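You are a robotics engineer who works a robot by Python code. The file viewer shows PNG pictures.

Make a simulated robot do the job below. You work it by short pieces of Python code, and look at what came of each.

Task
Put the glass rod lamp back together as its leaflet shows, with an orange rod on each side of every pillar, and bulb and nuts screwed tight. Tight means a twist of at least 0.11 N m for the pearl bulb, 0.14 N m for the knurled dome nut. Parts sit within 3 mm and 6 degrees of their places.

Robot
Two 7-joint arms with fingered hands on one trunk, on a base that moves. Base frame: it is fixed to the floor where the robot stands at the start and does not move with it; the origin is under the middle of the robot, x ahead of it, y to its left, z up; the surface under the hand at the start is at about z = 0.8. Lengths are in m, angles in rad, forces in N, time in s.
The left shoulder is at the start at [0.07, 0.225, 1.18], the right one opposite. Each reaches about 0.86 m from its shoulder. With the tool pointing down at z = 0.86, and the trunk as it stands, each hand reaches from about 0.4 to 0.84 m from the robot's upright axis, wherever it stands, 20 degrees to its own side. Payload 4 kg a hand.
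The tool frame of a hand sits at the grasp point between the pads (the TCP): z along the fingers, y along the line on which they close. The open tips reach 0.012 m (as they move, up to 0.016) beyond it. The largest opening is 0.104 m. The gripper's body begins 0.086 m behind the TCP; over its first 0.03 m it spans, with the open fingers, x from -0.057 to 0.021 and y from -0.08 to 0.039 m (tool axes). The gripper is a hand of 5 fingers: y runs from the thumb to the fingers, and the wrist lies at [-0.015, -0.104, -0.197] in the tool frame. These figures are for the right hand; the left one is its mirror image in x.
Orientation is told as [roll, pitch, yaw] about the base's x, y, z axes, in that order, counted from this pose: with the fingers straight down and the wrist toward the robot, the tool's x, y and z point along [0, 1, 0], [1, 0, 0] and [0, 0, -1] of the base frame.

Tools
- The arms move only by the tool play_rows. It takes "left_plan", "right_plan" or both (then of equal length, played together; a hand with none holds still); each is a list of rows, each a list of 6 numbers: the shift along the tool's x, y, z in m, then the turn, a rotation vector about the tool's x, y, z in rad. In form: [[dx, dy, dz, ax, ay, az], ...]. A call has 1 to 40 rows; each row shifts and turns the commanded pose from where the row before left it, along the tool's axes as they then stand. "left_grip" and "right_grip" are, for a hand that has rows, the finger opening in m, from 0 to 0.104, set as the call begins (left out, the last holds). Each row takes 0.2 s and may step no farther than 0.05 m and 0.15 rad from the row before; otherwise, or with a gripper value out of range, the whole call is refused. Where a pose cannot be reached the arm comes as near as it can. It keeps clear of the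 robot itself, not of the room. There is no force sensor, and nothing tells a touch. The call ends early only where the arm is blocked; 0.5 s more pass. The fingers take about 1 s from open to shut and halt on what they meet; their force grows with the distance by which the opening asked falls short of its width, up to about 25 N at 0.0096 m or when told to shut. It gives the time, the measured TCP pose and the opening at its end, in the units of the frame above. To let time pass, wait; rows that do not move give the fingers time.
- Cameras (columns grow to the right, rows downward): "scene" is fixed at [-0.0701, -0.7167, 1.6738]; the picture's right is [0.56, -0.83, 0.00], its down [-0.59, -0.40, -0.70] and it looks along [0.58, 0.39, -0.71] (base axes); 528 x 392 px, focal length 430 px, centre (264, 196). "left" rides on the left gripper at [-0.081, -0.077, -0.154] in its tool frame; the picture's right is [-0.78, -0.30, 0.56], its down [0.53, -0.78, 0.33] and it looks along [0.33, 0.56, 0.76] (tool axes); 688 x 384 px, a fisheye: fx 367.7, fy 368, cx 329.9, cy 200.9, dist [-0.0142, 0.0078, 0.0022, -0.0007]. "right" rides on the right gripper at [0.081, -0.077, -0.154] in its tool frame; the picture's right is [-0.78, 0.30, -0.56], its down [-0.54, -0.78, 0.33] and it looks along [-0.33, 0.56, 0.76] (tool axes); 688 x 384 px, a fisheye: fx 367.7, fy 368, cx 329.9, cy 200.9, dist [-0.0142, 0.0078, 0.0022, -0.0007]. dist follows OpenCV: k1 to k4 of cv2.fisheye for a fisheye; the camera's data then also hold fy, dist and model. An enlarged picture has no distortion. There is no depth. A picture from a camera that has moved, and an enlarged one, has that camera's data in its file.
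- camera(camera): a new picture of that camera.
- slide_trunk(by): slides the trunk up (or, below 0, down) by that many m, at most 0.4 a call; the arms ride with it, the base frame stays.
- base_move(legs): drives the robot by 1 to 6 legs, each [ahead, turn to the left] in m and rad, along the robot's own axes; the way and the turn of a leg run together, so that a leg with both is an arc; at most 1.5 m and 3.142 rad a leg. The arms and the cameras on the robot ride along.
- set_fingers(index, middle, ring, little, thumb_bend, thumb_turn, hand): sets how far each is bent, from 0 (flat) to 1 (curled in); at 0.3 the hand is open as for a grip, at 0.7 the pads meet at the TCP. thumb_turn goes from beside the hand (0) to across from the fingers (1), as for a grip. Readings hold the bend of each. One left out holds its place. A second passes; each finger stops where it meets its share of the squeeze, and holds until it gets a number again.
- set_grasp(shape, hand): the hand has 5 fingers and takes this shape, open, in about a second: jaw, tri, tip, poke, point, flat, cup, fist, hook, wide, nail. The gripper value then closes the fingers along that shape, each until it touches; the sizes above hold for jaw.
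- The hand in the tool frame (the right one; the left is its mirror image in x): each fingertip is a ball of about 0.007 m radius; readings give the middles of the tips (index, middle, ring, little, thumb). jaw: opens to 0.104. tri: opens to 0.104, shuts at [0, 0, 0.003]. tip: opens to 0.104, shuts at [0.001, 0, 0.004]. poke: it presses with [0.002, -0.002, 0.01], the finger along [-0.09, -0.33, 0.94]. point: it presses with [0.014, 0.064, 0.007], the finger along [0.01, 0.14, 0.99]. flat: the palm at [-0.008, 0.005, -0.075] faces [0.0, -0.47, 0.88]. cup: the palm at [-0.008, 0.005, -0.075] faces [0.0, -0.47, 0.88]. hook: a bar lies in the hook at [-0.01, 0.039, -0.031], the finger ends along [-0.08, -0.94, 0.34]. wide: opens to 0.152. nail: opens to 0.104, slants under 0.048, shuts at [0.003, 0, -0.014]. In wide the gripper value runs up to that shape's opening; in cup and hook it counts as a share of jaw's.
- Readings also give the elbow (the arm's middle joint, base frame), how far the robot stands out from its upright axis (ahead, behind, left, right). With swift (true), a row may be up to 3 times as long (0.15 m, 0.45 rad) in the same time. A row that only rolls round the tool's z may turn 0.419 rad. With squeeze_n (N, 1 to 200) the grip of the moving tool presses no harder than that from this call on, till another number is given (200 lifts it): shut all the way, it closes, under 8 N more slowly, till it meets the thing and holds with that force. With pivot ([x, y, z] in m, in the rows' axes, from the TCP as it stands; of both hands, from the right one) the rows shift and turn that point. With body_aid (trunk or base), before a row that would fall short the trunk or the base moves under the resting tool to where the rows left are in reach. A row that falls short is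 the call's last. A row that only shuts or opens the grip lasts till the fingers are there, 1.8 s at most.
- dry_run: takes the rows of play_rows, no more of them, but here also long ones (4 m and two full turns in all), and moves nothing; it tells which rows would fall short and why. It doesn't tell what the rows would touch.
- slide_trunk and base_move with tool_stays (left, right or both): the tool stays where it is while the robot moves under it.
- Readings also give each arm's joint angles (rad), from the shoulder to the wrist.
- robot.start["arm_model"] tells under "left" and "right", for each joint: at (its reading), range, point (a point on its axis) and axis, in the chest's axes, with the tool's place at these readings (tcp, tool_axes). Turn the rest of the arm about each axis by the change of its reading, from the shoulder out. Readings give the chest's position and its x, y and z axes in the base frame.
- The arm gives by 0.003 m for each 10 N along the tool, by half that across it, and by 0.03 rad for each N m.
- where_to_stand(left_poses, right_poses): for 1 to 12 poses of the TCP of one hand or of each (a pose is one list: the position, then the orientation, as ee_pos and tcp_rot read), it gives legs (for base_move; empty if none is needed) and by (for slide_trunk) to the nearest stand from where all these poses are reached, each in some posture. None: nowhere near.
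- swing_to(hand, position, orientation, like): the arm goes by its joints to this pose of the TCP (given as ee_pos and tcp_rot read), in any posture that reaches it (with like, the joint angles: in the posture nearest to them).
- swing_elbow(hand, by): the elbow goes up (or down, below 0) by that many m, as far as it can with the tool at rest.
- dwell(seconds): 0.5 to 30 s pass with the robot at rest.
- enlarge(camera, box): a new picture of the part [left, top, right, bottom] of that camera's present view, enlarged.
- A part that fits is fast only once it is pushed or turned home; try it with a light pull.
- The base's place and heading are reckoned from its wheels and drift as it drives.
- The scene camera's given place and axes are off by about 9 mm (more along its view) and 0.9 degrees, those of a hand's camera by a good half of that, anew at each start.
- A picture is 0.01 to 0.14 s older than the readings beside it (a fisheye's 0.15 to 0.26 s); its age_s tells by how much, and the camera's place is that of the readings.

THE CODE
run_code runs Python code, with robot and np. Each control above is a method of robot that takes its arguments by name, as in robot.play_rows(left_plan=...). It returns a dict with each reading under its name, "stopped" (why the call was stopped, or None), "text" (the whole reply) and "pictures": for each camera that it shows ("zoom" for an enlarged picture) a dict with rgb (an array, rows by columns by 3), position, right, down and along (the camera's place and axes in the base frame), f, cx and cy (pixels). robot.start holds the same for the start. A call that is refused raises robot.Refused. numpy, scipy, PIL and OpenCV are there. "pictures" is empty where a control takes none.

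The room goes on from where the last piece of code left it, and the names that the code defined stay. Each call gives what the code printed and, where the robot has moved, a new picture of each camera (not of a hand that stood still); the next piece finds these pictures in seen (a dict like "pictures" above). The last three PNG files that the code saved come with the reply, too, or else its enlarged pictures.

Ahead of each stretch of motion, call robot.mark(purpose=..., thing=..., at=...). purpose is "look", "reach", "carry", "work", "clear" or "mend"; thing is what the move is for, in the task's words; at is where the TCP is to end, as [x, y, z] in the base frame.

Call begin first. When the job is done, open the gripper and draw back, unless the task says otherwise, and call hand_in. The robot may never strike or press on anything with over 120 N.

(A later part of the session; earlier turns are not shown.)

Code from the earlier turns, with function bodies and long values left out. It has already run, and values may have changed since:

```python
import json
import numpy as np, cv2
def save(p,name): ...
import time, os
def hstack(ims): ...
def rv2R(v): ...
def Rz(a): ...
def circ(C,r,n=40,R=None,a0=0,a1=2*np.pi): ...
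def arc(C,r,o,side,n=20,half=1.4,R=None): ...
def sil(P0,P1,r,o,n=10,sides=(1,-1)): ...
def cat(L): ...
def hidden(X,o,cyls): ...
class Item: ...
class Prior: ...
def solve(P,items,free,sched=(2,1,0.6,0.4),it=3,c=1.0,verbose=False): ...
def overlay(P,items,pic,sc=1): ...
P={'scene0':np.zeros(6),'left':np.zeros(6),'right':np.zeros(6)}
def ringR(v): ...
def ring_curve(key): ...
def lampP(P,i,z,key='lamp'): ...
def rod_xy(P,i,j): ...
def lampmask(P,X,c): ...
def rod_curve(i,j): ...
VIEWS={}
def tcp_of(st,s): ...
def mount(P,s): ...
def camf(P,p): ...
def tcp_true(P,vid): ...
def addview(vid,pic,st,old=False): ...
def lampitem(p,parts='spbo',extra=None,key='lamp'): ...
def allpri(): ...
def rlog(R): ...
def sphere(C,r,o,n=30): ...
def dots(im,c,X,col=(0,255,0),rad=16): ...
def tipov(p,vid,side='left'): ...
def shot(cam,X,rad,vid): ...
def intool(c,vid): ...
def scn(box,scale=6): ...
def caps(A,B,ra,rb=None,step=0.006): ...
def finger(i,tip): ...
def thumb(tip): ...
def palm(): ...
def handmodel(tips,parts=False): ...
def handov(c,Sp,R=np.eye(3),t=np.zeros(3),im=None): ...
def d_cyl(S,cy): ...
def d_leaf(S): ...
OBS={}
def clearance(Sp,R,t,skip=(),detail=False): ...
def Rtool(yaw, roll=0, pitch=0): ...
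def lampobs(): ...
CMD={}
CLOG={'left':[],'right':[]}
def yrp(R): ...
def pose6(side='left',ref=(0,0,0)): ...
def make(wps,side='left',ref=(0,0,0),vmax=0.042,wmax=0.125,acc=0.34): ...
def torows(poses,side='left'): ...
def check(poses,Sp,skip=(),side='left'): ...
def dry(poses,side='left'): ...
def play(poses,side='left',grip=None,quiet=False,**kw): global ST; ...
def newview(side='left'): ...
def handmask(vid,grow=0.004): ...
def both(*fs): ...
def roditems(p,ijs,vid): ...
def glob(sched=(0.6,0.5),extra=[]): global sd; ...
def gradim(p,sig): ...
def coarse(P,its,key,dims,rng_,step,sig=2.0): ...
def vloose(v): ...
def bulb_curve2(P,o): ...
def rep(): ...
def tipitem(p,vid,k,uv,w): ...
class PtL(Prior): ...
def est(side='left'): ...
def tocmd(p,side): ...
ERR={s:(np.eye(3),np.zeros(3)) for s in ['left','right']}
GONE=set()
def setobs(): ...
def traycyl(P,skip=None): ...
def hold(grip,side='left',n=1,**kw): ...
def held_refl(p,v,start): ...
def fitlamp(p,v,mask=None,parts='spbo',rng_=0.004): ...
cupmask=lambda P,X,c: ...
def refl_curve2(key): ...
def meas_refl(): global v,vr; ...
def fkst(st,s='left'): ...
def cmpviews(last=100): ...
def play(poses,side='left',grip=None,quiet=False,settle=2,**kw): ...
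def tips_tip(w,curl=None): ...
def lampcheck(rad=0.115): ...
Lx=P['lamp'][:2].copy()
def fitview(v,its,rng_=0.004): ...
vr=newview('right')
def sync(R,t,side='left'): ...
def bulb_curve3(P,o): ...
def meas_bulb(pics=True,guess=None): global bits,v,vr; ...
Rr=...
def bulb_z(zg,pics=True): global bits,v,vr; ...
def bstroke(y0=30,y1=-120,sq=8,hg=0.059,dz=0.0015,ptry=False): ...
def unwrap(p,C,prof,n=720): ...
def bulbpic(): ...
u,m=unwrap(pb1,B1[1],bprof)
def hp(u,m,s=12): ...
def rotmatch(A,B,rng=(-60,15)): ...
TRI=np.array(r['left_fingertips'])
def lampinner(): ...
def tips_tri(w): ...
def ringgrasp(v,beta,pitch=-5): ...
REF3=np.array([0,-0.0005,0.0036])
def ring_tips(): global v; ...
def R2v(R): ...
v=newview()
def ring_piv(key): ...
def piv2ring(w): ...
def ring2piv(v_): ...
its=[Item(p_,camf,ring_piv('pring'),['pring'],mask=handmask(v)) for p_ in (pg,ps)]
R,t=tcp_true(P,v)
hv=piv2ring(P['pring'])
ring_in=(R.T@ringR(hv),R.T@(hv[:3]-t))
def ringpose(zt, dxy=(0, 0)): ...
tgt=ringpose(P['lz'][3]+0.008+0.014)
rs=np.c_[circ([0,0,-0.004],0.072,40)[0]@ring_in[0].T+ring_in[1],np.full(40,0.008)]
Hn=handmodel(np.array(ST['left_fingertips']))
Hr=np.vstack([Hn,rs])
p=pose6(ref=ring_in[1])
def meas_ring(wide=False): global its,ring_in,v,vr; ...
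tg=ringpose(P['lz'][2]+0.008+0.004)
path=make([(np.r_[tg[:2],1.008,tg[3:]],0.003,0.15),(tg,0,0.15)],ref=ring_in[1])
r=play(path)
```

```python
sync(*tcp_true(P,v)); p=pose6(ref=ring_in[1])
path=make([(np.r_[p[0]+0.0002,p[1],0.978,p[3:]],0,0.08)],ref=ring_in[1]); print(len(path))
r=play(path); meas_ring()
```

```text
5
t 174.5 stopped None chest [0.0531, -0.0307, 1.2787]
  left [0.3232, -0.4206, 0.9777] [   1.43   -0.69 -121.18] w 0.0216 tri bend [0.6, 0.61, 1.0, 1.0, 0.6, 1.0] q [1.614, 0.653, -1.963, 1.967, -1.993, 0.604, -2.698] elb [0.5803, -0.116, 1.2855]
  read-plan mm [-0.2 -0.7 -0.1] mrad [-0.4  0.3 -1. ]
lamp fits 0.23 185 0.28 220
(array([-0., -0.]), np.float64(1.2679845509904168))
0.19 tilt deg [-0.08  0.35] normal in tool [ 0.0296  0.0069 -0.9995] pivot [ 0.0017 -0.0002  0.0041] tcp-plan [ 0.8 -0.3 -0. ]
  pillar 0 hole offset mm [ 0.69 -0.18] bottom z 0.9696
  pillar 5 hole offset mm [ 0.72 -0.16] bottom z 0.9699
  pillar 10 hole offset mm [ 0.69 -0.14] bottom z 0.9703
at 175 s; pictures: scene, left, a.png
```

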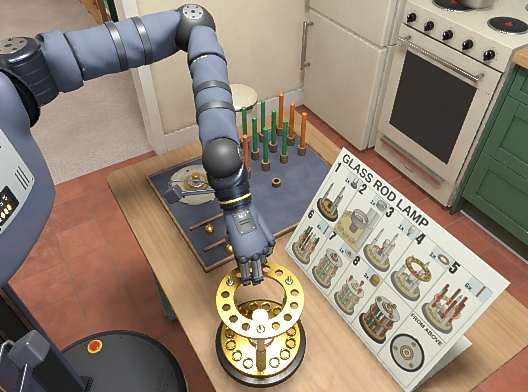

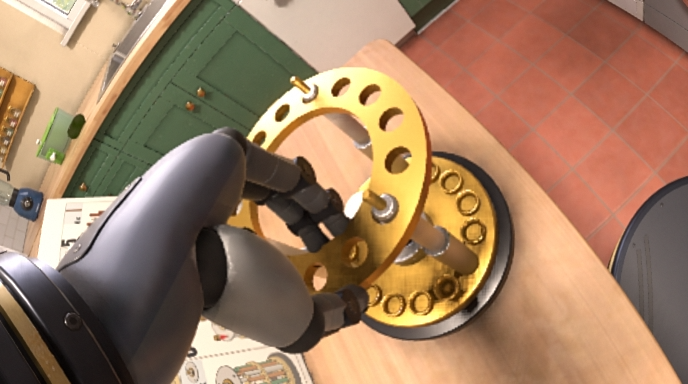

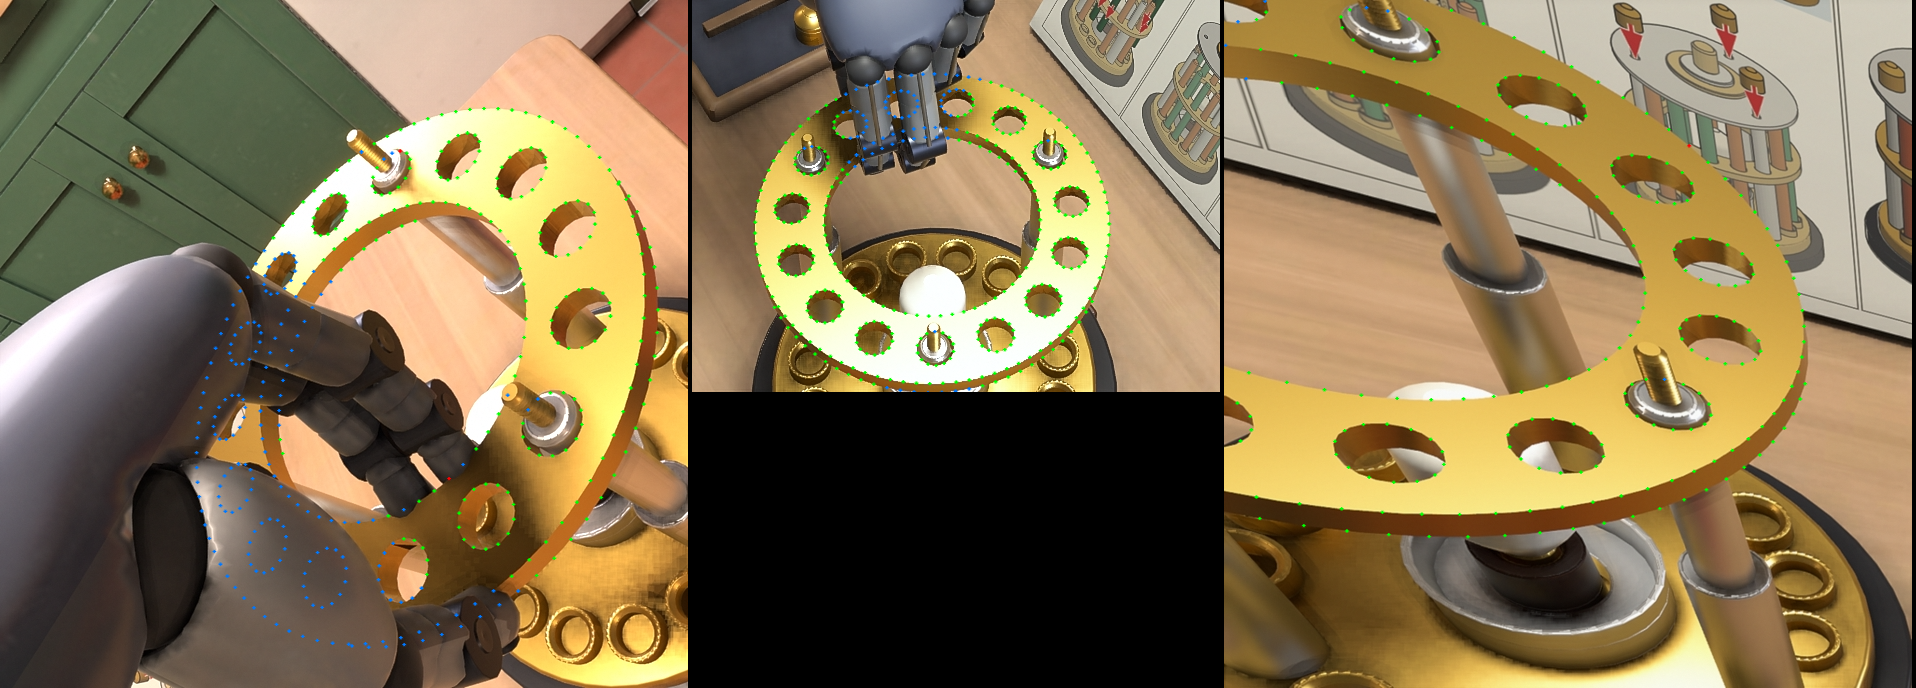

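```python
sync(*tcp_true(P,v)); p=pose6(ref=ring_in[1])
path=make([(np.r_[Lx,P['lz'][1]+0.008+0.0003,p[3:]],0,0.2)],ref=ring_in[1]); check(path,handmodel(np.array(ST['left_fingertips'])))
r=play(path); meas_ring(); print(P['lz']); lampcheck();
```

```text
rows 8 min clearance mm 10.1 pil5 row 7
t 176.6 stopped None chest [0.0529, -0.0308, 1.2787]
  left [0.323, -0.4199, 0.9176] [   1.49   -0.8  -121.01] w 0.0215 tri bend [0.6, 0.61, 1.0, 1.0, 0.6, 1.0] q [1.466, 0.627, -1.976, 1.894, -2.166, 0.552, -2.648] elb [0.5775, -0.1244, 1.2394]
  read-plan mm [-0.4  0.1  0.5] mrad [-2.9  0.7  1.5]
lamp fits 0.25 178 0.28 223
(array([-0.004,  0.004]), np.float64(1.2272157071613425))
0.17 tilt deg [-0.24  0.5 ] normal in tool [ 0.0312  0.0048 -0.9995] pivot [ 0.0016 -0.0004  0.0038] tcp-plan [-0.6  1.3 -0.1]
  pillar 0 hole offset mm [-0.43  1.47] bottom z 0.9094
  pillar 5 hole offset mm [-0.64  1.32] bottom z 0.9096
  pillar 10 hole offset mm [-0.4   1.21] bottom z 0.9104
[0.8365 0.909  0.9793 0.997  0.8596 0.8296 0.814 ]
lamp shift mm/mrad [ 0.02  0.1  -0.34] med 0.24
at 177 s; pictures: scene, left, a.png
```

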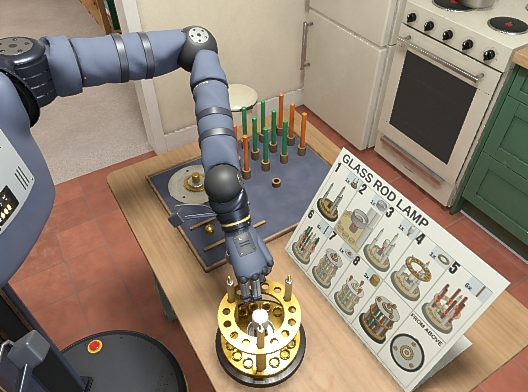

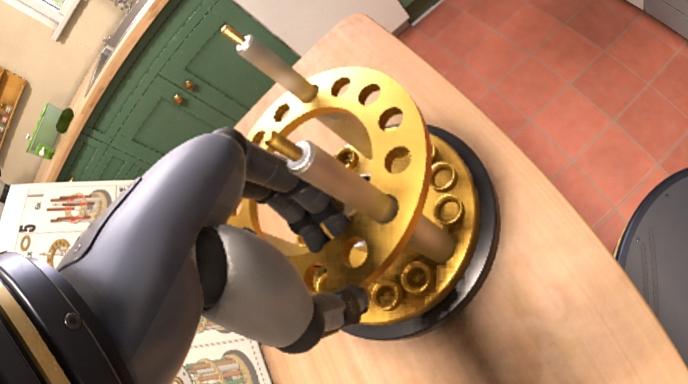

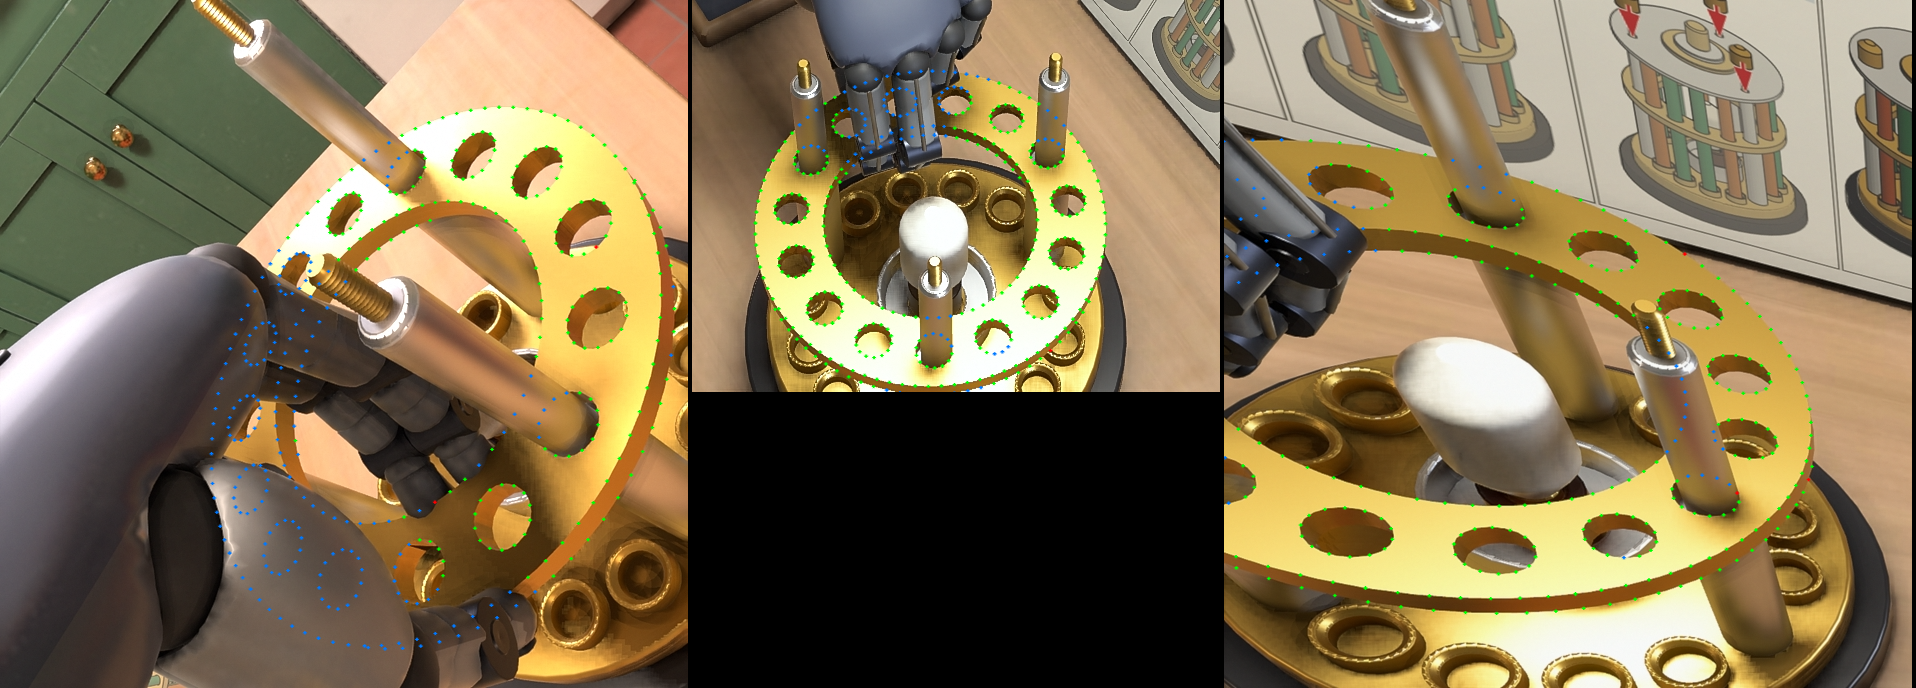

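```python
PLACED={}
def lampinner():
    x=P['lamp'][:2]
    OBS['refl']=[(*x,0.0285,P['lz'][5],P['lz'][5]+0.022)]
    OBS['bulb']=[(*x,0.016,0.86,0.9095),(*x,0.008,0.86,0.922)]
    for k in PLACED: OBS['L%d'%k]=[(*lampP(P,k,0)[:2],0.0075,0.83,0.98)]
def tips_rod(w):
    T=TRI.copy(); T[0]=[-0.0085,w/2+0.0072,0.004]; T[1]=[0.0085,w/2+0.0072,0.004]; T[4]=[0,-w/2-0.0075,0.003]; return T
order=[14,1,4,6,9,11,13,12,2,3,7,8]
REFR=np.array([0,0.0012,0.0035])
H1=handmodel(tips_rod(0.006)); H2=handmodel(tips_rod(0.022))
ys=list(range(-130,11,10)); print('     ',ys)
for k in order:
    setobs(); lampinner()
    out=[]
    for y in ys:
        R=Rtool(y); t=lampP(P,k,0.979-0.009)-R@REFR
        out.append(round(min(clearance(H,R,t)[0] for H in (H1,H2))*1000))
    print(k,round(np.degrees(P['lamp'][2])+24*k),out); PLACED[k]=1
PLACED.clear(); setobs(); lampinner()
```

```text
[-130, -120, -110, -100, -90, -80, -70, -60, -50, -40, -30, -20, -10, 0, 10]
14 311 [-12, -10, -7, -3, 0, 4, 7, 8, 7, 7, 5, 3, 1, -2, -6]
1 -1 [-11, -11, -9, -6, -8, -10, -8, -5, -2, 0, 3, 5, 7, 9, 10]
4 71 [-1, 1, 4, 6, 8, 10, 9, 6, 3, -1, -4, -8, -12, -10, -7]
6 119 [-1, 2, 6, 9, 7, 7, 6, 4, 2, -1, -4, -8, -11, -11, -9]
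9 191 [1, -2, -6, -9, -12, -10, -8, -7, -10, -9, -7, -4, -1, 1, 4]
11 239 [7, 9, 10, 8, 4, 1, -3, -7, -10, -11, -8, -5, -1, 2, 6]
13 287 [-6, -2, 1, 5, 8, 10, 8, 6, 4, 2, -1, -4, -7, -11, -12]
12 263 [1, 3, 5, 8, 7, 5, 3, 1, -2, -6, -9, -12, -11, -9, -8]
2 23 [-3, -7, -10, -12, -11, -7, -8, -10, -10, -7, -4, -1, 1, 3, 5]
3 47 [3, 1, -2, -5, -9, -12, -11, -9, -8, -10, -12, -9, -6, -2, 0]
7 143 [-10, -7, -3, 0, 4, 7, 10, 8, 6, 4, 2, 0, -3, -7, -10]
8 167 [-8, -11, -12, -11, -6, -8, -10, -9, -6, -3, -1, 2, 3, 1, -2]
at 177 s; pictures: none, as the robot has not moved
```

```python
ys=list(range(-150,31,10))
for roll in (0,8):
  print('roll',roll,'  ',ys); PLACED.clear()
  for k in order:
    setobs(); lampinner(); out=[]
    for y in ys:
        R=Rtool(y,roll); t=lampP(P,k,0.979-0.009)-R@REFR
        out.append(round(min(clearance(H,R,t)[0] for H in (H1,H2))*1000))
    yb=ys[int(np.argmax(out))]; R=Rtool(yb,roll); t=lampP(P,k,0.979-0.009)-R@REFR
    print(k,out,yb,[(a,float(b),c) for a,b,c in clearance(H2,R,t,detail=True)[:2]]); PLACED[k]=1
PLACED.clear(); setobs(); lampinner()
ch=np.r_[ST['chest position'],np.radians(-59.6)]
for k,y in [(1,0),(1,10),(9,20),(9,-140),(2,10),(2,20),(3,-130),(3,-140),(8,-10),(11,-120)]:
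    R=Rtool(y); res=[]
    for z in (0.972,1.15):
        t=lampP(P,k,z); pp=make([((*lampP(P,k,1.15),y,0,0),0.0,1),((*t[:2],z-1e-3,y,0,0),0,1)]); res.append(robot.dry_run(left_plan=torows(pp))['text'].split('\n')[0][:110])
    print(k,y,res[0])
```

```text
roll 0    [-150, -140, -130, -120, -110, -100, -90, -80, -70, -60, -50, -40, -30, -20, -10, 0, 10, 20, 30]
14 [-4, -8, -12, -10, -7, -3, 0, 4, 7, 8, 7, 7, 5, 3, 1, -2, -6, -9, -12] -60 [('pil0', 8.4, [26.0, 1.0, -39.0]), ('bulb', 53.9, [0.0, -18.0, 3.0])]
1 [-4, -8, -11, -11, -9, -6, -8, -10, -8, -5, -2, 0, 3, 5, 7, 9, 10, 8, 4] 10 [('pil0', 12.3, [0.0, -18.0, 3.0]), ('L14', 26.4, [0.0, -28.0, -13.0])]
4 [-7, -4, -1, 1, 4, 6, 8, 10, 9, 6, 3, -1, -4, -8, -12, -10, -7, -3, 0] -80 [('pil5', 14.2, [0.0, -18.0, 3.0]), ('L1', 23.6, [9.0, 40.0, -21.0])]
6 [-8, -5, -1, 2, 6, 9, 7, 7, 6, 4, 2, -1, -4, -8, -11, -11, -9, -6, -8] -100 [('pil5', 9.3, [26.0, 1.0, -39.0]), ('L4', 29.4, [26.0, 1.0, -39.0])]
9 [5, 3, 1, -2, -6, -9, -12, -10, -8, -7, -10, -9, -7, -4, -1, 1, 4, 6, 8] 30 [('pil10', 13.0, [-8.0, 18.0, 4.0]), ('L6', 27.2, [9.0, 37.0, -14.0])]
11 [3, 5, 7, 9, 10, 8, 4, 1, -3, -7, -10, -11, -8, -5, -1, 2, 6, 9, 7] -110 [('pil10', 12.3, [0.0, -18.0, 3.0]), ('L9', 26.4, [0.0, -28.0, -13.0])]
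13 [-12, -9, -6, -2, 1, 5, 8, 10, 8, 6, 4, 2, -1, -4, -7, -11, -12, -11, -6] -80 [('L14', 12.8, [0.0, -18.0, 3.0]), ('pil0', 24.8, [26.0, 1.0, -39.0])]
12 [-5, -1, 1, 3, 5, 8, 7, 5, 3, 1, -2, -6, -9, -12, -11, -9, -8, -9, -10] -100 [('L11', 13.0, [-8.0, 18.0, 4.0]), ('L13', 14.1, [0.0, -18.0, 3.0])]
2 [2, 0, -3, -7, -10, -12, -11, -7, -8, -10, -10, -7, -4, -1, 1, 3, 5, 8, 10] 30 [('L1', 13.1, [0.0, -18.0, 3.0]), ('pil0', 29.1, [0.0, -28.0, -13.0])]
3 [-1, 2, 3, 1, -2, -5, -9, -12, -11, -9, -8, -10, -12, -9, -6, -2, 0, 3, 5] 30 [('L2', 8.6, [-8.0, 18.0, 4.0]), ('L4', 9.6, [0.0, -18.0, 3.0])]
7 [-9, -12, -10, -7, -3, 0, 4, 7, 10, 8, 6, 4, 2, 0, -3, -7, -10, -12, -11] -70 [('L9', 11.3, [-9.0, 27.0, -12.0]), ('L6', 12.2, [0.0, -18.0, 3.0])]
8 [-1, -4, -8, -11, -12, -11, -6, -8, -10, -9, -6, -3, -1, 2, 3, 1, -2, -5, -9] -10 [('L7', 5.5, [8.0, 18.0, 4.0]), ('L9', 7.3, [-8.0, 18.0, 4.0])]
roll 8    [-150, -140, -130, -120, -110, -100, -90, -80, -70, -60, -50, -40, -30, -20, -10, 0, 10, 20, 30]
14 [-6, -10, -11, -10, -6, -2, 2, 5, 8, 11, 9, 7, 5, 3, 1, -1, -4, -8, -11] -60 [('pil0', 11.6, [26.0, 1.0, -39.0]), ('bulb', 53.9, [0.0, -18.0, 3.0])]
1 [-3, -7, -10, -11, -9, -6, -8, -10, -9, -7, -4, -1, 1, 4, 7, 9, 10, 6, 3] 10 [('pil0', 12.1, [0.0, -22.0, -2.0]), ('L14', 24.1, [0.0, -28.0, -13.0])]
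4 [-9, -5, -3, 0, 3, 5, 8, 10, 8, 5, 1, -2, -6, -10, -11, -10, -6, -2, 2] -80 [('pil5', 14.2, [0.0, -18.0, 3.0]), ('L1', 25.8, [9.0, 37.0, -14.0])]
6 [-7, -4, 0, 4, 7, 10, 10, 8, 6, 4, 2, 0, -3, -7, -10, -11, -9, -6, -8] -100 [('pil5', 10.9, [0.0, -18.0, 3.0]), ('L4', 35.2, [26.0, 1.0, -39.0])]
9 [5, 3, 1, -1, -4, -8, -11, -10, -9, -7, -9, -10, -9, -5, -3, 0, 3, 5, 8] 30 [('pil10', 13.1, [-8.0, 18.0, 4.0]), ('L6', 29.5, [9.0, 37.0, -14.0])]
11 [1, 4, 7, 9, 10, 6, 3, -1, -4, -8, -12, -11, -7, -4, 0, 4, 7, 10, 10] -110 [('pil10', 12.1, [0.0, -22.0, -2.0]), ('L9', 24.1, [0.0, -28.0, -13.0])]
13 [-12, -9, -5, -1, 3, 6, 9, 10, 8, 6, 4, 2, 0, -3, -6, -10, -12, -10, -7] -80 [('L14', 12.9, [0.0, -18.0, 3.0]), ('pil0', 29.7, [26.0, 1.0, -39.0])]
12 [-5, -3, 0, 3, 5, 8, 7, 5, 3, 0, -4, -7, -10, -12, -12, -9, -7, -9, -10] -100 [('L11', 13.1, [-8.0, 18.0, 4.0]), ('L13', 14.2, [0.0, -18.0, 3.0])]
2 [2, 0, -2, -6, -9, -12, -10, -8, -8, -10, -10, -9, -5, -3, 0, 3, 5, 8, 10] 30 [('L1', 13.0, [0.0, -22.0, -2.0]), ('pil0', 26.8, [0.0, -28.0, -13.0])]
3 [-2, 0, 3, 1, -1, -4, -8, -11, -12, -9, -8, -11, -12, -9, -6, -4, -1, 1, 4] 30 [('L2', 8.7, [-8.0, 18.0, 4.0]), ('L4', 9.7, [0.0, -18.0, 3.0])]
7 [-10, -12, -9, -6, -2, 2, 5, 8, 9, 8, 6, 4, 2, 0, -2, -6, -9, -12, -10] -70 [('L9', 9.5, [-9.0, 27.0, -12.0]), ('L6', 12.3, [0.0, -18.0, 3.0])]
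8 [-2, -6, -9, -11, -12, -10, -7, -9, -10, -10, -8, -5, -2, 0, 3, 1, -1, -4, -8] -10 [('L7', 5.6, [8.0, 18.0, 4.0]), ('L9', 7.4, [-8.0, 18.0, 4.0])]
1 0 every row is in reach
1 10 every row is in reach
9 20 every row is in reach
9 -140 left hand would fall short: row 5, 6, 7, 8 (row 5: joint 7 at its end (1 is at the shoulder); short by 0.022 m
2 10 every row is in reach
2 20 every row is in reach
3 -130 left hand would fall short: row 5, 6, 7, 8 (row 5: joint 7 at its end (1 is at the shoulder); short by 0.019 m
3 -140 left hand would fall short: row 4, 5, 6, 7, 8 (row 4: joint 7 at its end (1 is at the shoulder); short by 0.02
8 -10 every row is in reach
11 -120 every row is in reach
at 177 s; pictures: scene
```

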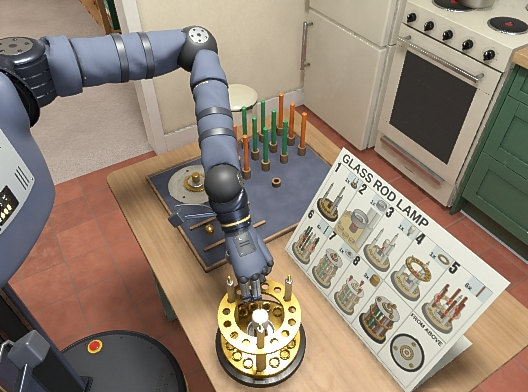

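```python
sync(*tcp_true(P,v)); p=pose6(ref=ring_in[1])
play(make([(np.r_[Lx[0],Lx[1]+0.0002,p[2]-0.0005,p[3:]],0,0.1)],ref=ring_in[1]),settle=0)
p=pose6(ref=REF3)
robot.mark(purpose='clear',thing='brass ring',at=[float(p[0]),float(p[1]),1.01])
hold(0.040,settle=0); Hn=handmodel(np.array(ST['left_fingertips']))
path=make([((p[0],p[1],1.01,*p[3:]),0,0.8)],ref=REF3); check(path,Hn); play(path,settle=0)
rx=P['rod02'][:2]; zt=P['rodd'][1]
path=make([((*rx,1.02,-45,0,0),0.05,1),((*rx,zt-0.009,-45,0,0),0,0.5)],ref=REFR); check(path,handmodel(tips_rod(0.034)))
robot.mark(purpose='reach',thing='orange rod',at=path[-1][1].tolist())
r=play(path,grip=0.034); print(r['left_fingertips'])
v=newview(); pa=shot('left',(*rx,0.88),0.09,v); pb=shot('scene',(*rx,0.94),0.05,v)
new=roditems(pa,[(i,j) for i in range(3) for j in range(3)],v); print(solve(P,new+VIEWS[v]['pri'],[v],sched=(2,1.2,0.6,0.4))[1])
R,t=tcp_true(P,v); print('rod top in tool',R.T@(np.r_[rx,zt]-t))
save(hstack([overlay(P,new,pa),pb]),'a.png')
ps=shot('scene',(*Lx,0.915),0.088,v); P['lring']=P['hring'].copy(); it=[Item(ps,camf,ring_curve('lring'),['lring'],mask=lampmask)]
vr=newview('right'); pr=shot('right',(*Lx,0.9),0.11,vr); it.append(Item(pr,camf,ring_curve('lring'),['lring'],mask=lampmask))
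def ringhide(P,X,c):
    o=c['position']; ok=np.ones(len(X),bool); x=P['lamp'][:2]
    for z in (0.918,0.913,0.908):
        s=(z-X[:,2])/(o[2]-X[:,2]); Q=X+(o-X)*s[:,None]; rr=np.hypot(*(Q[:,:2]-x).T); ok&=~((s>0)&(rr>0.047)&(rr<0.082))
    return ok&~hidden(X,o,[(*x,0.031,0.82,0.853),(*x,0.018,0.86,0.92)])
print(fitlamp(pr,vr,ringhide,parts='spo')[1:])
print(solve(P,it,['lring'],sched=(1.5,1,0.5))[1],P['lring'],(P['lring'][:2]-Lx)*1000,np.degrees(P['lring'][5]-P['lamp'][2]))
save(hstack([overlay(P,it,ps),overlay(P,it,pr)]),'b.png')
```

```text
t 177.1 stopped None chest [0.0529, -0.0304, 1.2787]
  left [0.3234, -0.4204, 0.9175] [   1.66   -0.8  -121.12] w 0.0216 tri bend [0.6, 0.61, 1.0, 1.0, 0.6, 1.0] q [1.466, 0.625, -1.976, 1.888, -2.159, 0.548, -2.653] elb [0.5726, -0.1242, 1.2404]
  read-plan mm [ 0.2 -0.5  1. ] mrad [-2.6 -2.1 -1.6]
t 178.6 stopped None chest [0.053, -0.0306, 1.2787]
  left [0.3235, -0.4208, 0.916] [   1.49   -0.92 -121.24] w 0.0397 tri bend [0.54, 0.55, 0.96, 0.98, 0.55, 1.0] q [1.464, 0.625, -1.977, 1.885, -2.161, 0.543, -2.655] elb [0.5759, -0.1246, 1.2412]
  read-plan mm [ 0.3 -0.9 -0.5] mrad [-2.8  1.5 -3.7]
rows 5 min clearance mm 7.7 bulb row 0
t 180.1 stopped None chest [0.0521, -0.0292, 1.2764]
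  left [0.3227, -0.4201, 1.0135] [   1.6    -0.46 -121.24] w 0.0397 tri bend [0.54, 0.55, 0.95, 0.96, 0.55, 1.0] q [1.705, 0.665, -1.948, 2.004, -1.887, 0.646, -2.73] elb [0.5822, -0.1115, 1.307]
  read-plan mm [-0.5 -0.2 -0.1] mrad [ 3.  -4.3 -3.6]
rows 16 min clearance mm 10.5 rod02 row 15
t 184.6 stopped None chest [0.0534, -0.0293, 1.2753]
  left [0.6907, -0.1597, 0.949] [  0.17   0.   -45.32] w 0.0335 tri bend [0.57, 0.56, 0.95, 0.96, 0.57, 1.0] q [1.614, 1.665, -2.04, 1.988, -2.314, 0.712, -2.194] elb [0.5577, 0.2037, 1.265]
  read-plan mm [-1.6 -4.6 -0.4] mrad [ 2.1 -2.1 -5.6]
[[-0.0086, 0.0231, 0.0039], [0.0085, 0.0245, 0.0041], [0.0249, -0.0071, -0.0556], [0.0362, -0.0084, -0.0621], [0.0, -0.0247, 0.0036]]
0.1719529242852647
rod top in tool [ 0.0041 -0.0013 -0.0062]
(np.float64(0.29016397742700345), 237)
0.14319811848026998 [ 0.2919 -0.4753  0.9176  0.0018  0.0028  0.3995] [-0.499   0.5175] 47.559601694060625
at 185 s; pictures: scene, left, a.png, b.png
```

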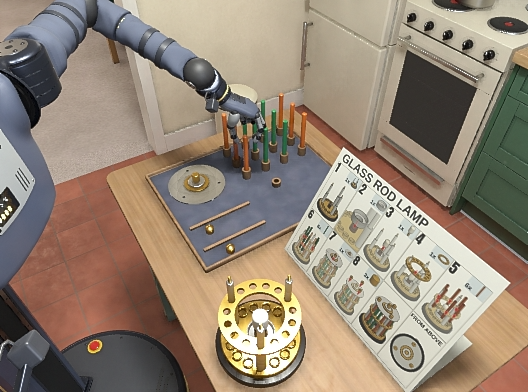

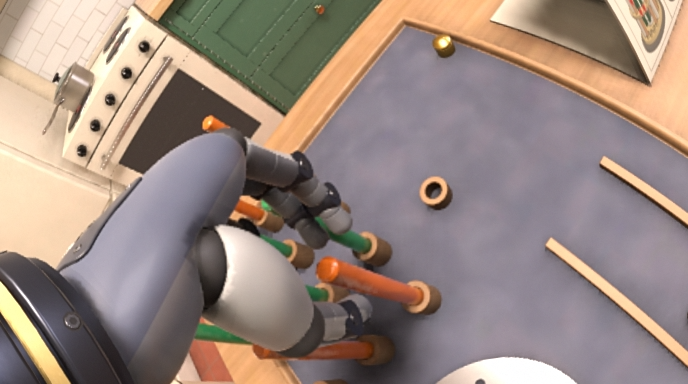

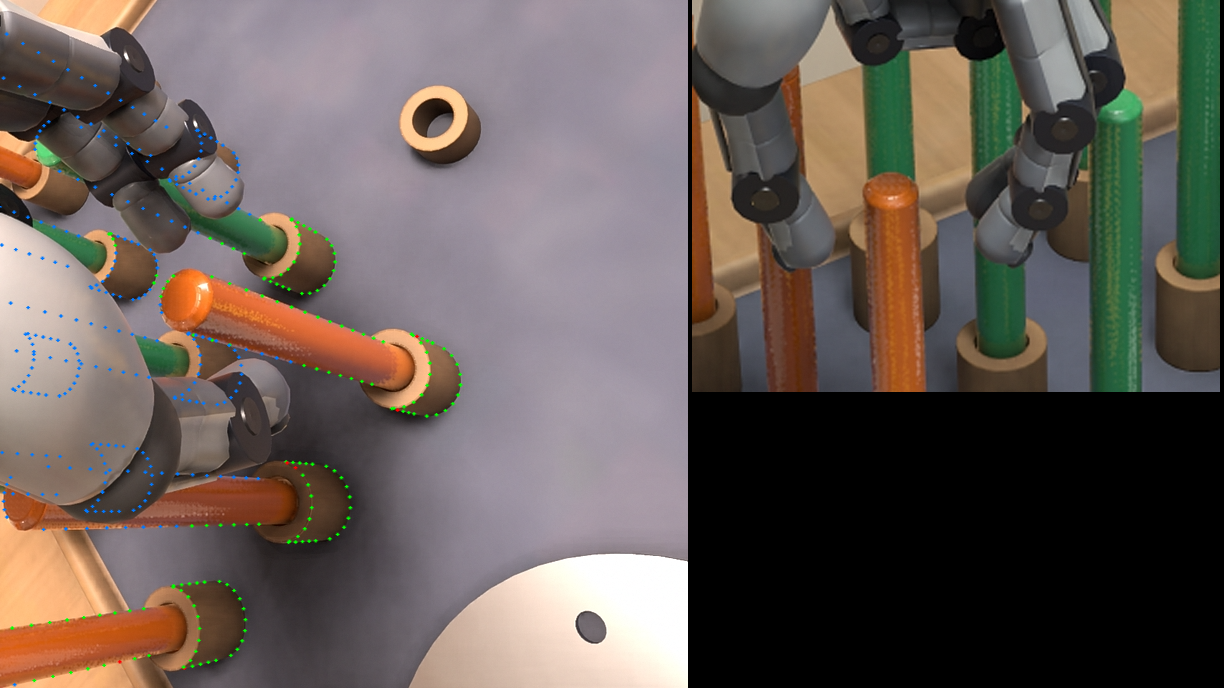

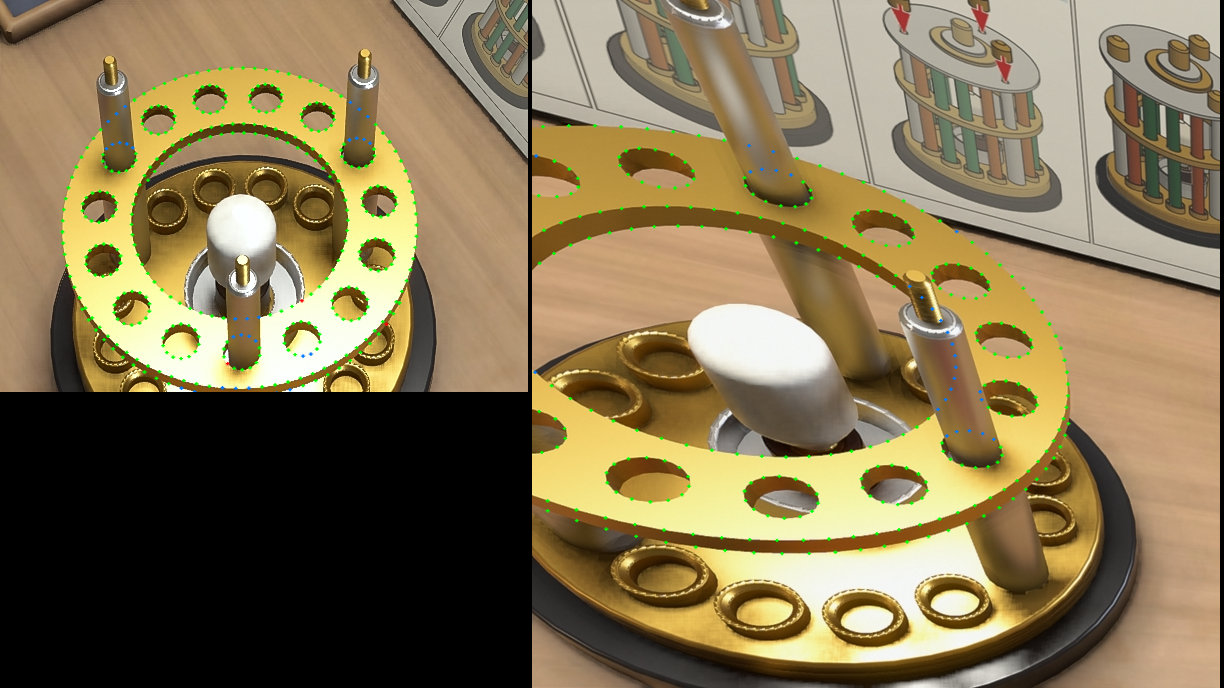

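```python
import re
def drytips(rows):
    r=robot.dry_run(left_plan=rows); m=re.search(r'\(base frame\): (\[\[.*\]\])',r['text']); return np.array(json.loads(m.group(1))) if m else None,r
a0,r=drytips([[0,0,0,0,0,0]]); print(r)
ax=[]
for i in range(3):
    d=[0]*6; d[i]=2.0; a1,r=drytips([d]); ax.append((a1-a0).mean(0)/2)
print(r['text'])
Rd=np.array(ax).T; print(np.linalg.norm(Rd,axis=0)); u,_,vt=np.linalg.svd(Rd); Rd=u@vt
td=(a0-np.array(ST['left_fingertips'])@Rd.T).mean(0)
R,t=tcp_true(P,v); Rr,tr=tcp_of(ST,'left')
for n_,(Ra,ta) in dict(true=(R,t),read=(Rr,tr),mycmd=CMD['left'],plan=est()).items(): print(n_,((td-ta)*1e3).round(1),(rlog(Rd@Ra.T)*1e3).round(1))
```

```text
{'stopped': None, 'text': 'every row is in reach\nleft fingertips at the last pose, as now bent (base frame): [[0.703, -0.181, 0.946], [0.716, -0.168, 0.946], [0.705, -0.135, 1.006], [0.712, -0.127, 1.012], [0.675, -0.14, 0.947]]', 'every row is in reach': '', 'left fingertips at the last pose, as now bent (base frame)': [[0.703, -0.181, 0.946], [0.716, -0.168, 0.946], [0.705, -0.135, 1.006], [0.712, -0.127, 1.012], [0.675, -0.14, 0.947]], 'pictures': {}}
Traceback (most recent call last):
  File "code81", line 8, in <module>
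    d=[0]*6; d[i]=2.0; a1,r=drytips([d]); ax.append((a1-a0).mean(0)/2)
                            ~~~~~~~^^^^^
  File "code81", line 4, in drytips
    r=robot.dry_run(left_plan=rows); m=re.search(r'\(base frame\): (\[\[.*\]\])',r['text']); return np.array(json.loads(m.group(1))) if m else None,r
Refused: 2.0 is not a number from -1.5 to 1.5
at 185 s; pictures: scene
```

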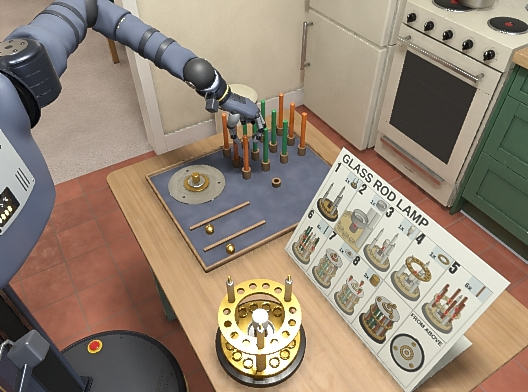

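```python
def cmdframe():
    a0,r=drytips([[0,0,0,0,0,0]]); ax=[]
    for i in range(2):
        d=[0]*6; d[i]=1.0; a1,r=drytips([d]); ax.append((a1-a0).mean(0))
    ax.append(np.cross(*ax)); u,_,vt=np.linalg.svd(np.array(ax).T); Rd=u@vt
    return Rd,(a0-np.array(ST['left_fingertips'])@Rd.T).mean(0)
t_=time.time(); Rd,td=cmdframe(); print(time.time()-t_)
R,t=tcp_true(P,v); Rr,tr=tcp_of(ST,'left')
for n_,(Ra,ta) in dict(true=(R,t),read=(Rr,tr),mycmd=CMD['left'],plan=est()).items(): print(n_,((td-ta)*1e3).round(1),(rlog(Rd@Ra.T)*1e3).round(1))
for c,rd,s in CLOG['left']: print(c[1].round(3),round(yrp(c[0])[0]),((rd[1]-c[1])*1e3).round(1),(rlog(rd[0]@c[0].T)*1e3).round(0))
```

```text
0.6908543109893799
true [1.4 2.  1.5] [-0.8 -2.7  1.7]
read [1.9 2.  1.1] [-1.4 -1.4  2.9]
mycmd [-2.  -1.4  2.1] [ 1.7 -1.6 -1.7]
plan [ 0.3 -2.6  0.8] [ 0.7 -3.5 -2.7]
[ 0.787 -0.263  0.968] 30 [-1.3 -1.9 -0.1] [ 6. -3.  2.]
[ 0.78  -0.261  0.824] 29 [-0.9  1.2  1.5] [-1. -1.  2.]
[ 0.78  -0.261  0.824] 29 [-0.6  1.1  2. ] [-2. -2.  2.]
[ 0.294 -0.476  0.931] -40 [ 0.6 -0.7 -0.1] [0. 2. 0.]
[ 0.293 -0.476  0.882] -40 [ 0.1 -1.5  0.3] [2. 3. 0.]
[ 0.292 -0.477  0.869] -40 [-0.  -0.3 -0.9] [2. 3. 0.]
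[ 0.292 -0.477  0.849] -40 [ 0.2 -2.1 -0.1] [2. 3. 0.]
[ 0.292 -0.477  0.849] -40 [ 0.1 -2.3 -0.1] [0. 2. 0.]
[ 0.292 -0.477  1.038] -40 [-0.3 -3.9  2.6] [2. 3. 0.]
[ 0.711 -0.248  0.909] -30 [-1.8  0.3  1.5] [-1. -5. -1.]
[ 0.715 -0.248  0.864] -30 [-2.7  0.9  0.2] [ 3. -3. -4.]
[ 0.715 -0.248  0.864] -30 [-2.7  1.1  0.4] [ 2. -4. -4.]
[ 0.295 -0.476  0.927] -30 [-0.4 -1.7 -2.2] [ 5. -1.  2.]
[ 0.292 -0.476  0.919] -30 [-1.4 -0.1  0.8] [ 5. -1.  4.]
[ 0.293 -0.478  0.912] -30 [-0.4 -0.5 -0.1] [ 5. -1.  2.]
[ 0.293 -0.477  0.906] -30 [-1.8  0.3  2.3] [ 3. -4.  4.]
[ 0.292 -0.476  0.906] -120 [-1.7 -0.6  1.8] [ 1.  1. -2.]
[ 0.292 -0.476  0.906] -120 [-1.8 -0.3  1.4] [ 2. -2. -0.]
[ 0.294 -0.476  0.913] 30 [-0.5  1.8  0.1] [-1. -4.  3.]
[ 0.294 -0.476  0.913] 30 [-1.6  2.1  0.1] [ 1. -3.  2.]
[ 0.292 -0.476  0.912] -120 [ 1.3 -1.1 -0.8] [-3.  4. -3.]
[ 0.292 -0.476  0.912] -120 [-1.8  1.3 -0. ] [ 3.  3. -2.]
[ 0.294 -0.476  0.912] 20 [ 0.5 -0.4 -0.9] [6. 1. 0.]
[ 0.294 -0.476  0.912] 20 [ 0.6 -0.5 -1.1] [ 4. -2. -3.]
[ 0.292 -0.476  0.911] -120 [-1.4  0.7  0.3] [-3.  1.  3.]
[ 0.292 -0.476  0.911] -120 [-0.3  2.2 -0. ] [-1. -2.  5.]
[ 0.294 -0.476  0.911] 20 [-1.7  2.   0.3] [1. 1. 2.]
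[ 0.294 -0.476  0.911] 20 [-0.8  1.5 -2.1] [1. 1. 0.]
[ 0.292 -0.476  0.91 ] -120 [ 0.  -1.  -0.9] [-3. -5.  3.]
[ 0.292 -0.476  0.91 ] -120 [-2.8  0.2  0.1] [-2. -4.  8.]
[ 0.294 -0.476  0.91 ] 20 [-3.7 -0.1 -0. ] [ 4. -5.  5.]
[ 0.294 -0.476  0.91 ] 20 [-3.6  0.4 -0.4] [ 2. -4.  2.]
[ 0.292 -0.476  0.909] -120 [-0.4 -0.2 -0.3] [-1.  1. -0.]
[ 0.292 -0.476  0.909] -120 [-1.2  0.4 -0.7] [-1.  4.  3.]
[ 0.293 -0.476  0.909] 10 [-1.8  0.8 -0.2] [ 4. -3.  6.]
[ 0.293 -0.476  0.909] 10 [-1.9  0.7 -0.4] [ 2. -3.  2.]
[ 0.292 -0.476  0.908] -120 [-0.2 -0.2  0.7] [-4. -2. -5.]
[ 0.292 -0.476  0.908] -120 [-2.5  2.   0.5] [-5. -0. -0.]
[ 0.293 -0.476  0.908] 10 [-4.2 -1.   0.5] [1. 3. 3.]
[ 0.293 -0.476  0.908] 10 [-3.8 -0.6  0.5] [1. 3. 1.]
[ 0.292 -0.476  0.907] -120 [-1.1  0.2  0.9] [-1. -0.  1.]
[ 0.292 -0.476  0.907] -120 [-1.   0.8  1.1] [-1. -0.  2.]
[ 0.293 -0.476  0.907] 10 [-3.3 -1.   2.3] [-2. -1. -2.]
[ 0.293 -0.476  0.907] 10 [-1.8  1.2  2.6] [-2. -1. -4.]
[ 0.292 -0.476  0.906] -120 [-2.1 -0.8  0.9] [-5. -7. -5.]
[ 0.292 -0.476  0.906] -120 [-3.1  0.8  3.4] [-2. -3. -3.]
[ 0.293 -0.476  0.907] 10 [-3.2 -0.2  1.8] [-3. -0.  2.]
[ 0.293 -0.476  0.907] 10 [-2.9 -0.2  1.4] [-2. -0. -4.]
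[ 0.292 -0.477  0.907] -60 [-5.9 -2.   1.2] [-0. -1. -2.]
[ 0.292 -0.477  0.907] -60 [-4.6 -0.8  1.8] [-1. -2. -1.]
[ 0.296 -0.476  0.902] -55 [-4.2 -1.4  0.6] [ 1. -5. -1.]
[ 0.296 -0.476  0.902] -55 [-3.2 -2.4  1.3] [ 2. -5. -1.]
[ 0.296 -0.476  0.902] -85 [-5.4 -0.9  1.8] [ 1. -5.  4.]
[ 0.296 -0.476  0.902] -85 [-4.3  0.1  0.9] [-0. -5.  1.]
[ 0.296 -0.477  1.031] -80 [-2.3 -2.3  0.9] [-1.  0. -2.]
[ 0.534 -0.236  0.858] -12 [-0.9 -0.8  0.6] [ 4. -5. -4.]
[ 0.53  -0.237  0.824] -12 [-3.8 -2.3  0.6] [ 5. -2. -5.]
[ 0.53  -0.237  0.824] -12 [-3.7 -2.3  0.6] [ 2. -5. -6.]
[ 0.529 -0.237  0.859] -12 [-2.8 -1.7  1.2] [-1. -2.  1.]
[ 0.326 -0.419  1.016] -119 [-2.3 -0.7 -1.1] [ 4. -4.  1.]
[ 0.326 -0.42   0.991] -121 [-4.4 -1.   1.5] [ 2.  2. -2.]
[ 0.326 -0.42   0.976] -121 [-2.7 -0.5  1.3] [ 2.  2. -2.]
[ 0.325 -0.42   0.916] -121 [-2.1  0.1  1.9] [-0.  2.  1.]
[ 0.326 -0.421  0.915] -121 [-2.2  0.7  2.3] [-2. -0. -1.]
[ 0.326 -0.421  0.915] -121 [-2.1  0.3  0.8] [-2.  3. -3.]
[ 0.326 -0.421  1.012] -121 [-2.9  1.   1.2] [ 4. -2. -3.]
[ 0.695 -0.156  0.948] -45 [-3.9 -3.4  0.9] [ 3. -0. -5.]
at 185 s; pictures: scene
```

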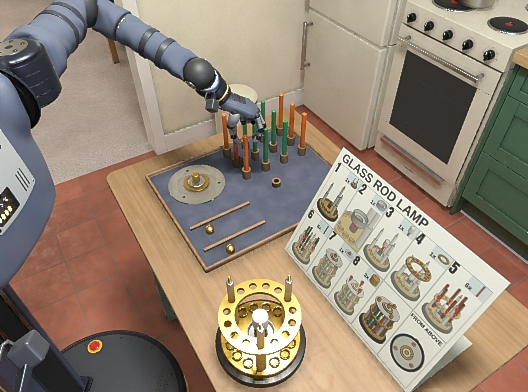

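```python
DATA=[]
def rebase(true=None,w=1.0):
    CMD['left']=cmdframe()
    if true is None: ERR['left']=(np.eye(3),np.zeros(3)); return
    sync(*true); DATA.append(dict(cmd=CMD['left'],true=true,st={k:x for k,x in ST.items() if k not in('pictures','text')}))
    print('  true-cmd mm',(ERR['left'][1]*1e3).round(1),'mrad',(rlog(ERR['left'][0])*1e3).round(1))
    ERR['left']=(rv2R(rlog(ERR['left'][0])*w),ERR['left'][1]*w)
rebase(tcp_true(P,v),0.6)
play(make([((*rx,zt-0.009,-45,0,0),0,0.1)],ref=REFR),settle=0)
r=hold(0.0,squeeze_n=7,settle=0); print(r['left_fingertips'])
RL=0.1494
def hrod_curve(P,o):
    w=P['hrod']; B=w[:3]; R=rv2R([w[3],w[4],0]); z=R[:,2]; r=P['rodd'][0]
    return cat([sil(B+z*0.003,B+z*(RL-0.003),r,o,50),arc(B+z*0.0013,r,o,'near',12,1.2,R),arc(B+z*(RL-0.0013),r,o,'far',12,1.2,R)])
def trayfit(rx,key):
    global v
    v=newview(); pa=shot('left',(*rx,0.88),0.09,v); pb=shot('scene',(*rx,0.885),0.085,v); ij=(int(key[3]),int(key[4]))
    GONE.add(key); new=[]
    for i in range(4):
        for j in range(3):
            if np.linalg.norm(rod_xy(P,i,j)-rx)<0.14:
                gone='rod%d%d'%(i,j) in GONE
                new.append(Item(pa,camf,rod_curve(i,j),[v],mask=both(handmask(v),lambda P,X,cc,q=(i,j),gone=gone:~hidden(X,cc['position'],traycyl(P,q)+([] if q==ij else [(*rx,0.01,0.8,0.958)]))&((X[:,2]<P['hold'][2]+0.033)|(not gone)))))
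    m=solve(P,new+VIEWS[v]['pri'],[v],sched=(2,1.2,0.6,0.4))[1]
    R,t=tcp_true(P,v); top=t+R@REFR; B=np.r_[rx,P['hold'][2]]; u=(top-B)/np.linalg.norm(top-B)
    P['hrod']=h0=np.r_[B,-u[1],u[0]]
    rm=lambda P,X,c:~hidden(X,c['position'],traycyl(P))
    its=[Item(p_,camf,hrod_curve,['hrod'],mask=both(handmask(v,0.001),rm)) for p_ in (pa,pb)]
    m2=solve(P,its+[Prior(lambda P:(P['hrod']-h0)/[0.0007,0.0007,0.0003,0.02,0.02],['hrod'])],['hrod'],sched=(2,1.2,0.6,0.4))[1]
    w=P['hrod']; z=rv2R([w[3],w[4],0])[:,2]; global rod_in
    rod_in=(R.T@(w[:3]-t),R.T@z)
    print('tray fit',round(m,2),'rod fit',round(m2,2),'bottom in tool',rod_in[0],'axis',rod_in[1],'top',rod_in[0]+RL*rod_in[1])
    return hstack([overlay(P,new+its,pa),overlay(P,its,pb)])
save(trayfit(rx,'rod02'),'a.png'); rebase(tcp_true(P,v))
```

```text
true-cmd mm [-1.4 -2.  -1.5] mrad [ 0.8  2.7 -1.7]
t 185.3 stopped None chest [0.0534, -0.0292, 1.2753]
  left [0.6914, -0.1558, 0.9486] [  0.11   0.   -44.86] w 0.0335 tri bend [0.57, 0.56, 0.95, 0.96, 0.57, 1.0] q [1.613, 1.677, -2.037, 1.993, -2.314, 0.716, -2.194] elb [0.5578, 0.2082, 1.2616]
  read-plan mm [-0.9 -0.7 -0.8] mrad [ 1.4 -1.4  2.4]
t 187.0 stopped None chest [0.0536, -0.0293, 1.2753]
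  left [0.6916, -0.1556, 0.9483] [  0.11   0.   -44.86] w 0.0042 tri bend [0.69, 0.68, 0.98, 0.99, 0.67, 1.0] q [1.611, 1.677, -2.037, 1.993, -2.314, 0.714, -2.194] elb [0.5578, 0.2082, 1.2616]
  read-plan mm [-0.7 -0.5 -1.1] mrad [ 1.4 -1.4  2.4]
[[-0.0093, 0.0081, 0.0043], [0.0073, 0.0091, 0.0033], [0.0254, -0.0074, -0.059], [0.0359, -0.0069, -0.0655], [0.0001, -0.0118, 0.0026]]
tray fit 0.18 rod fit 0.43 bottom in tool [ 0.0016 -0.0001  0.1433] axis [-0.0013  0.0024 -1.    ] top [ 0.0014  0.0003 -0.0061]
  true-cmd mm [-0.4 -2.7 -1.1] mrad [ 1.5 -0.8  3.1]
at 187 s; pictures: scene, left, a.png
```

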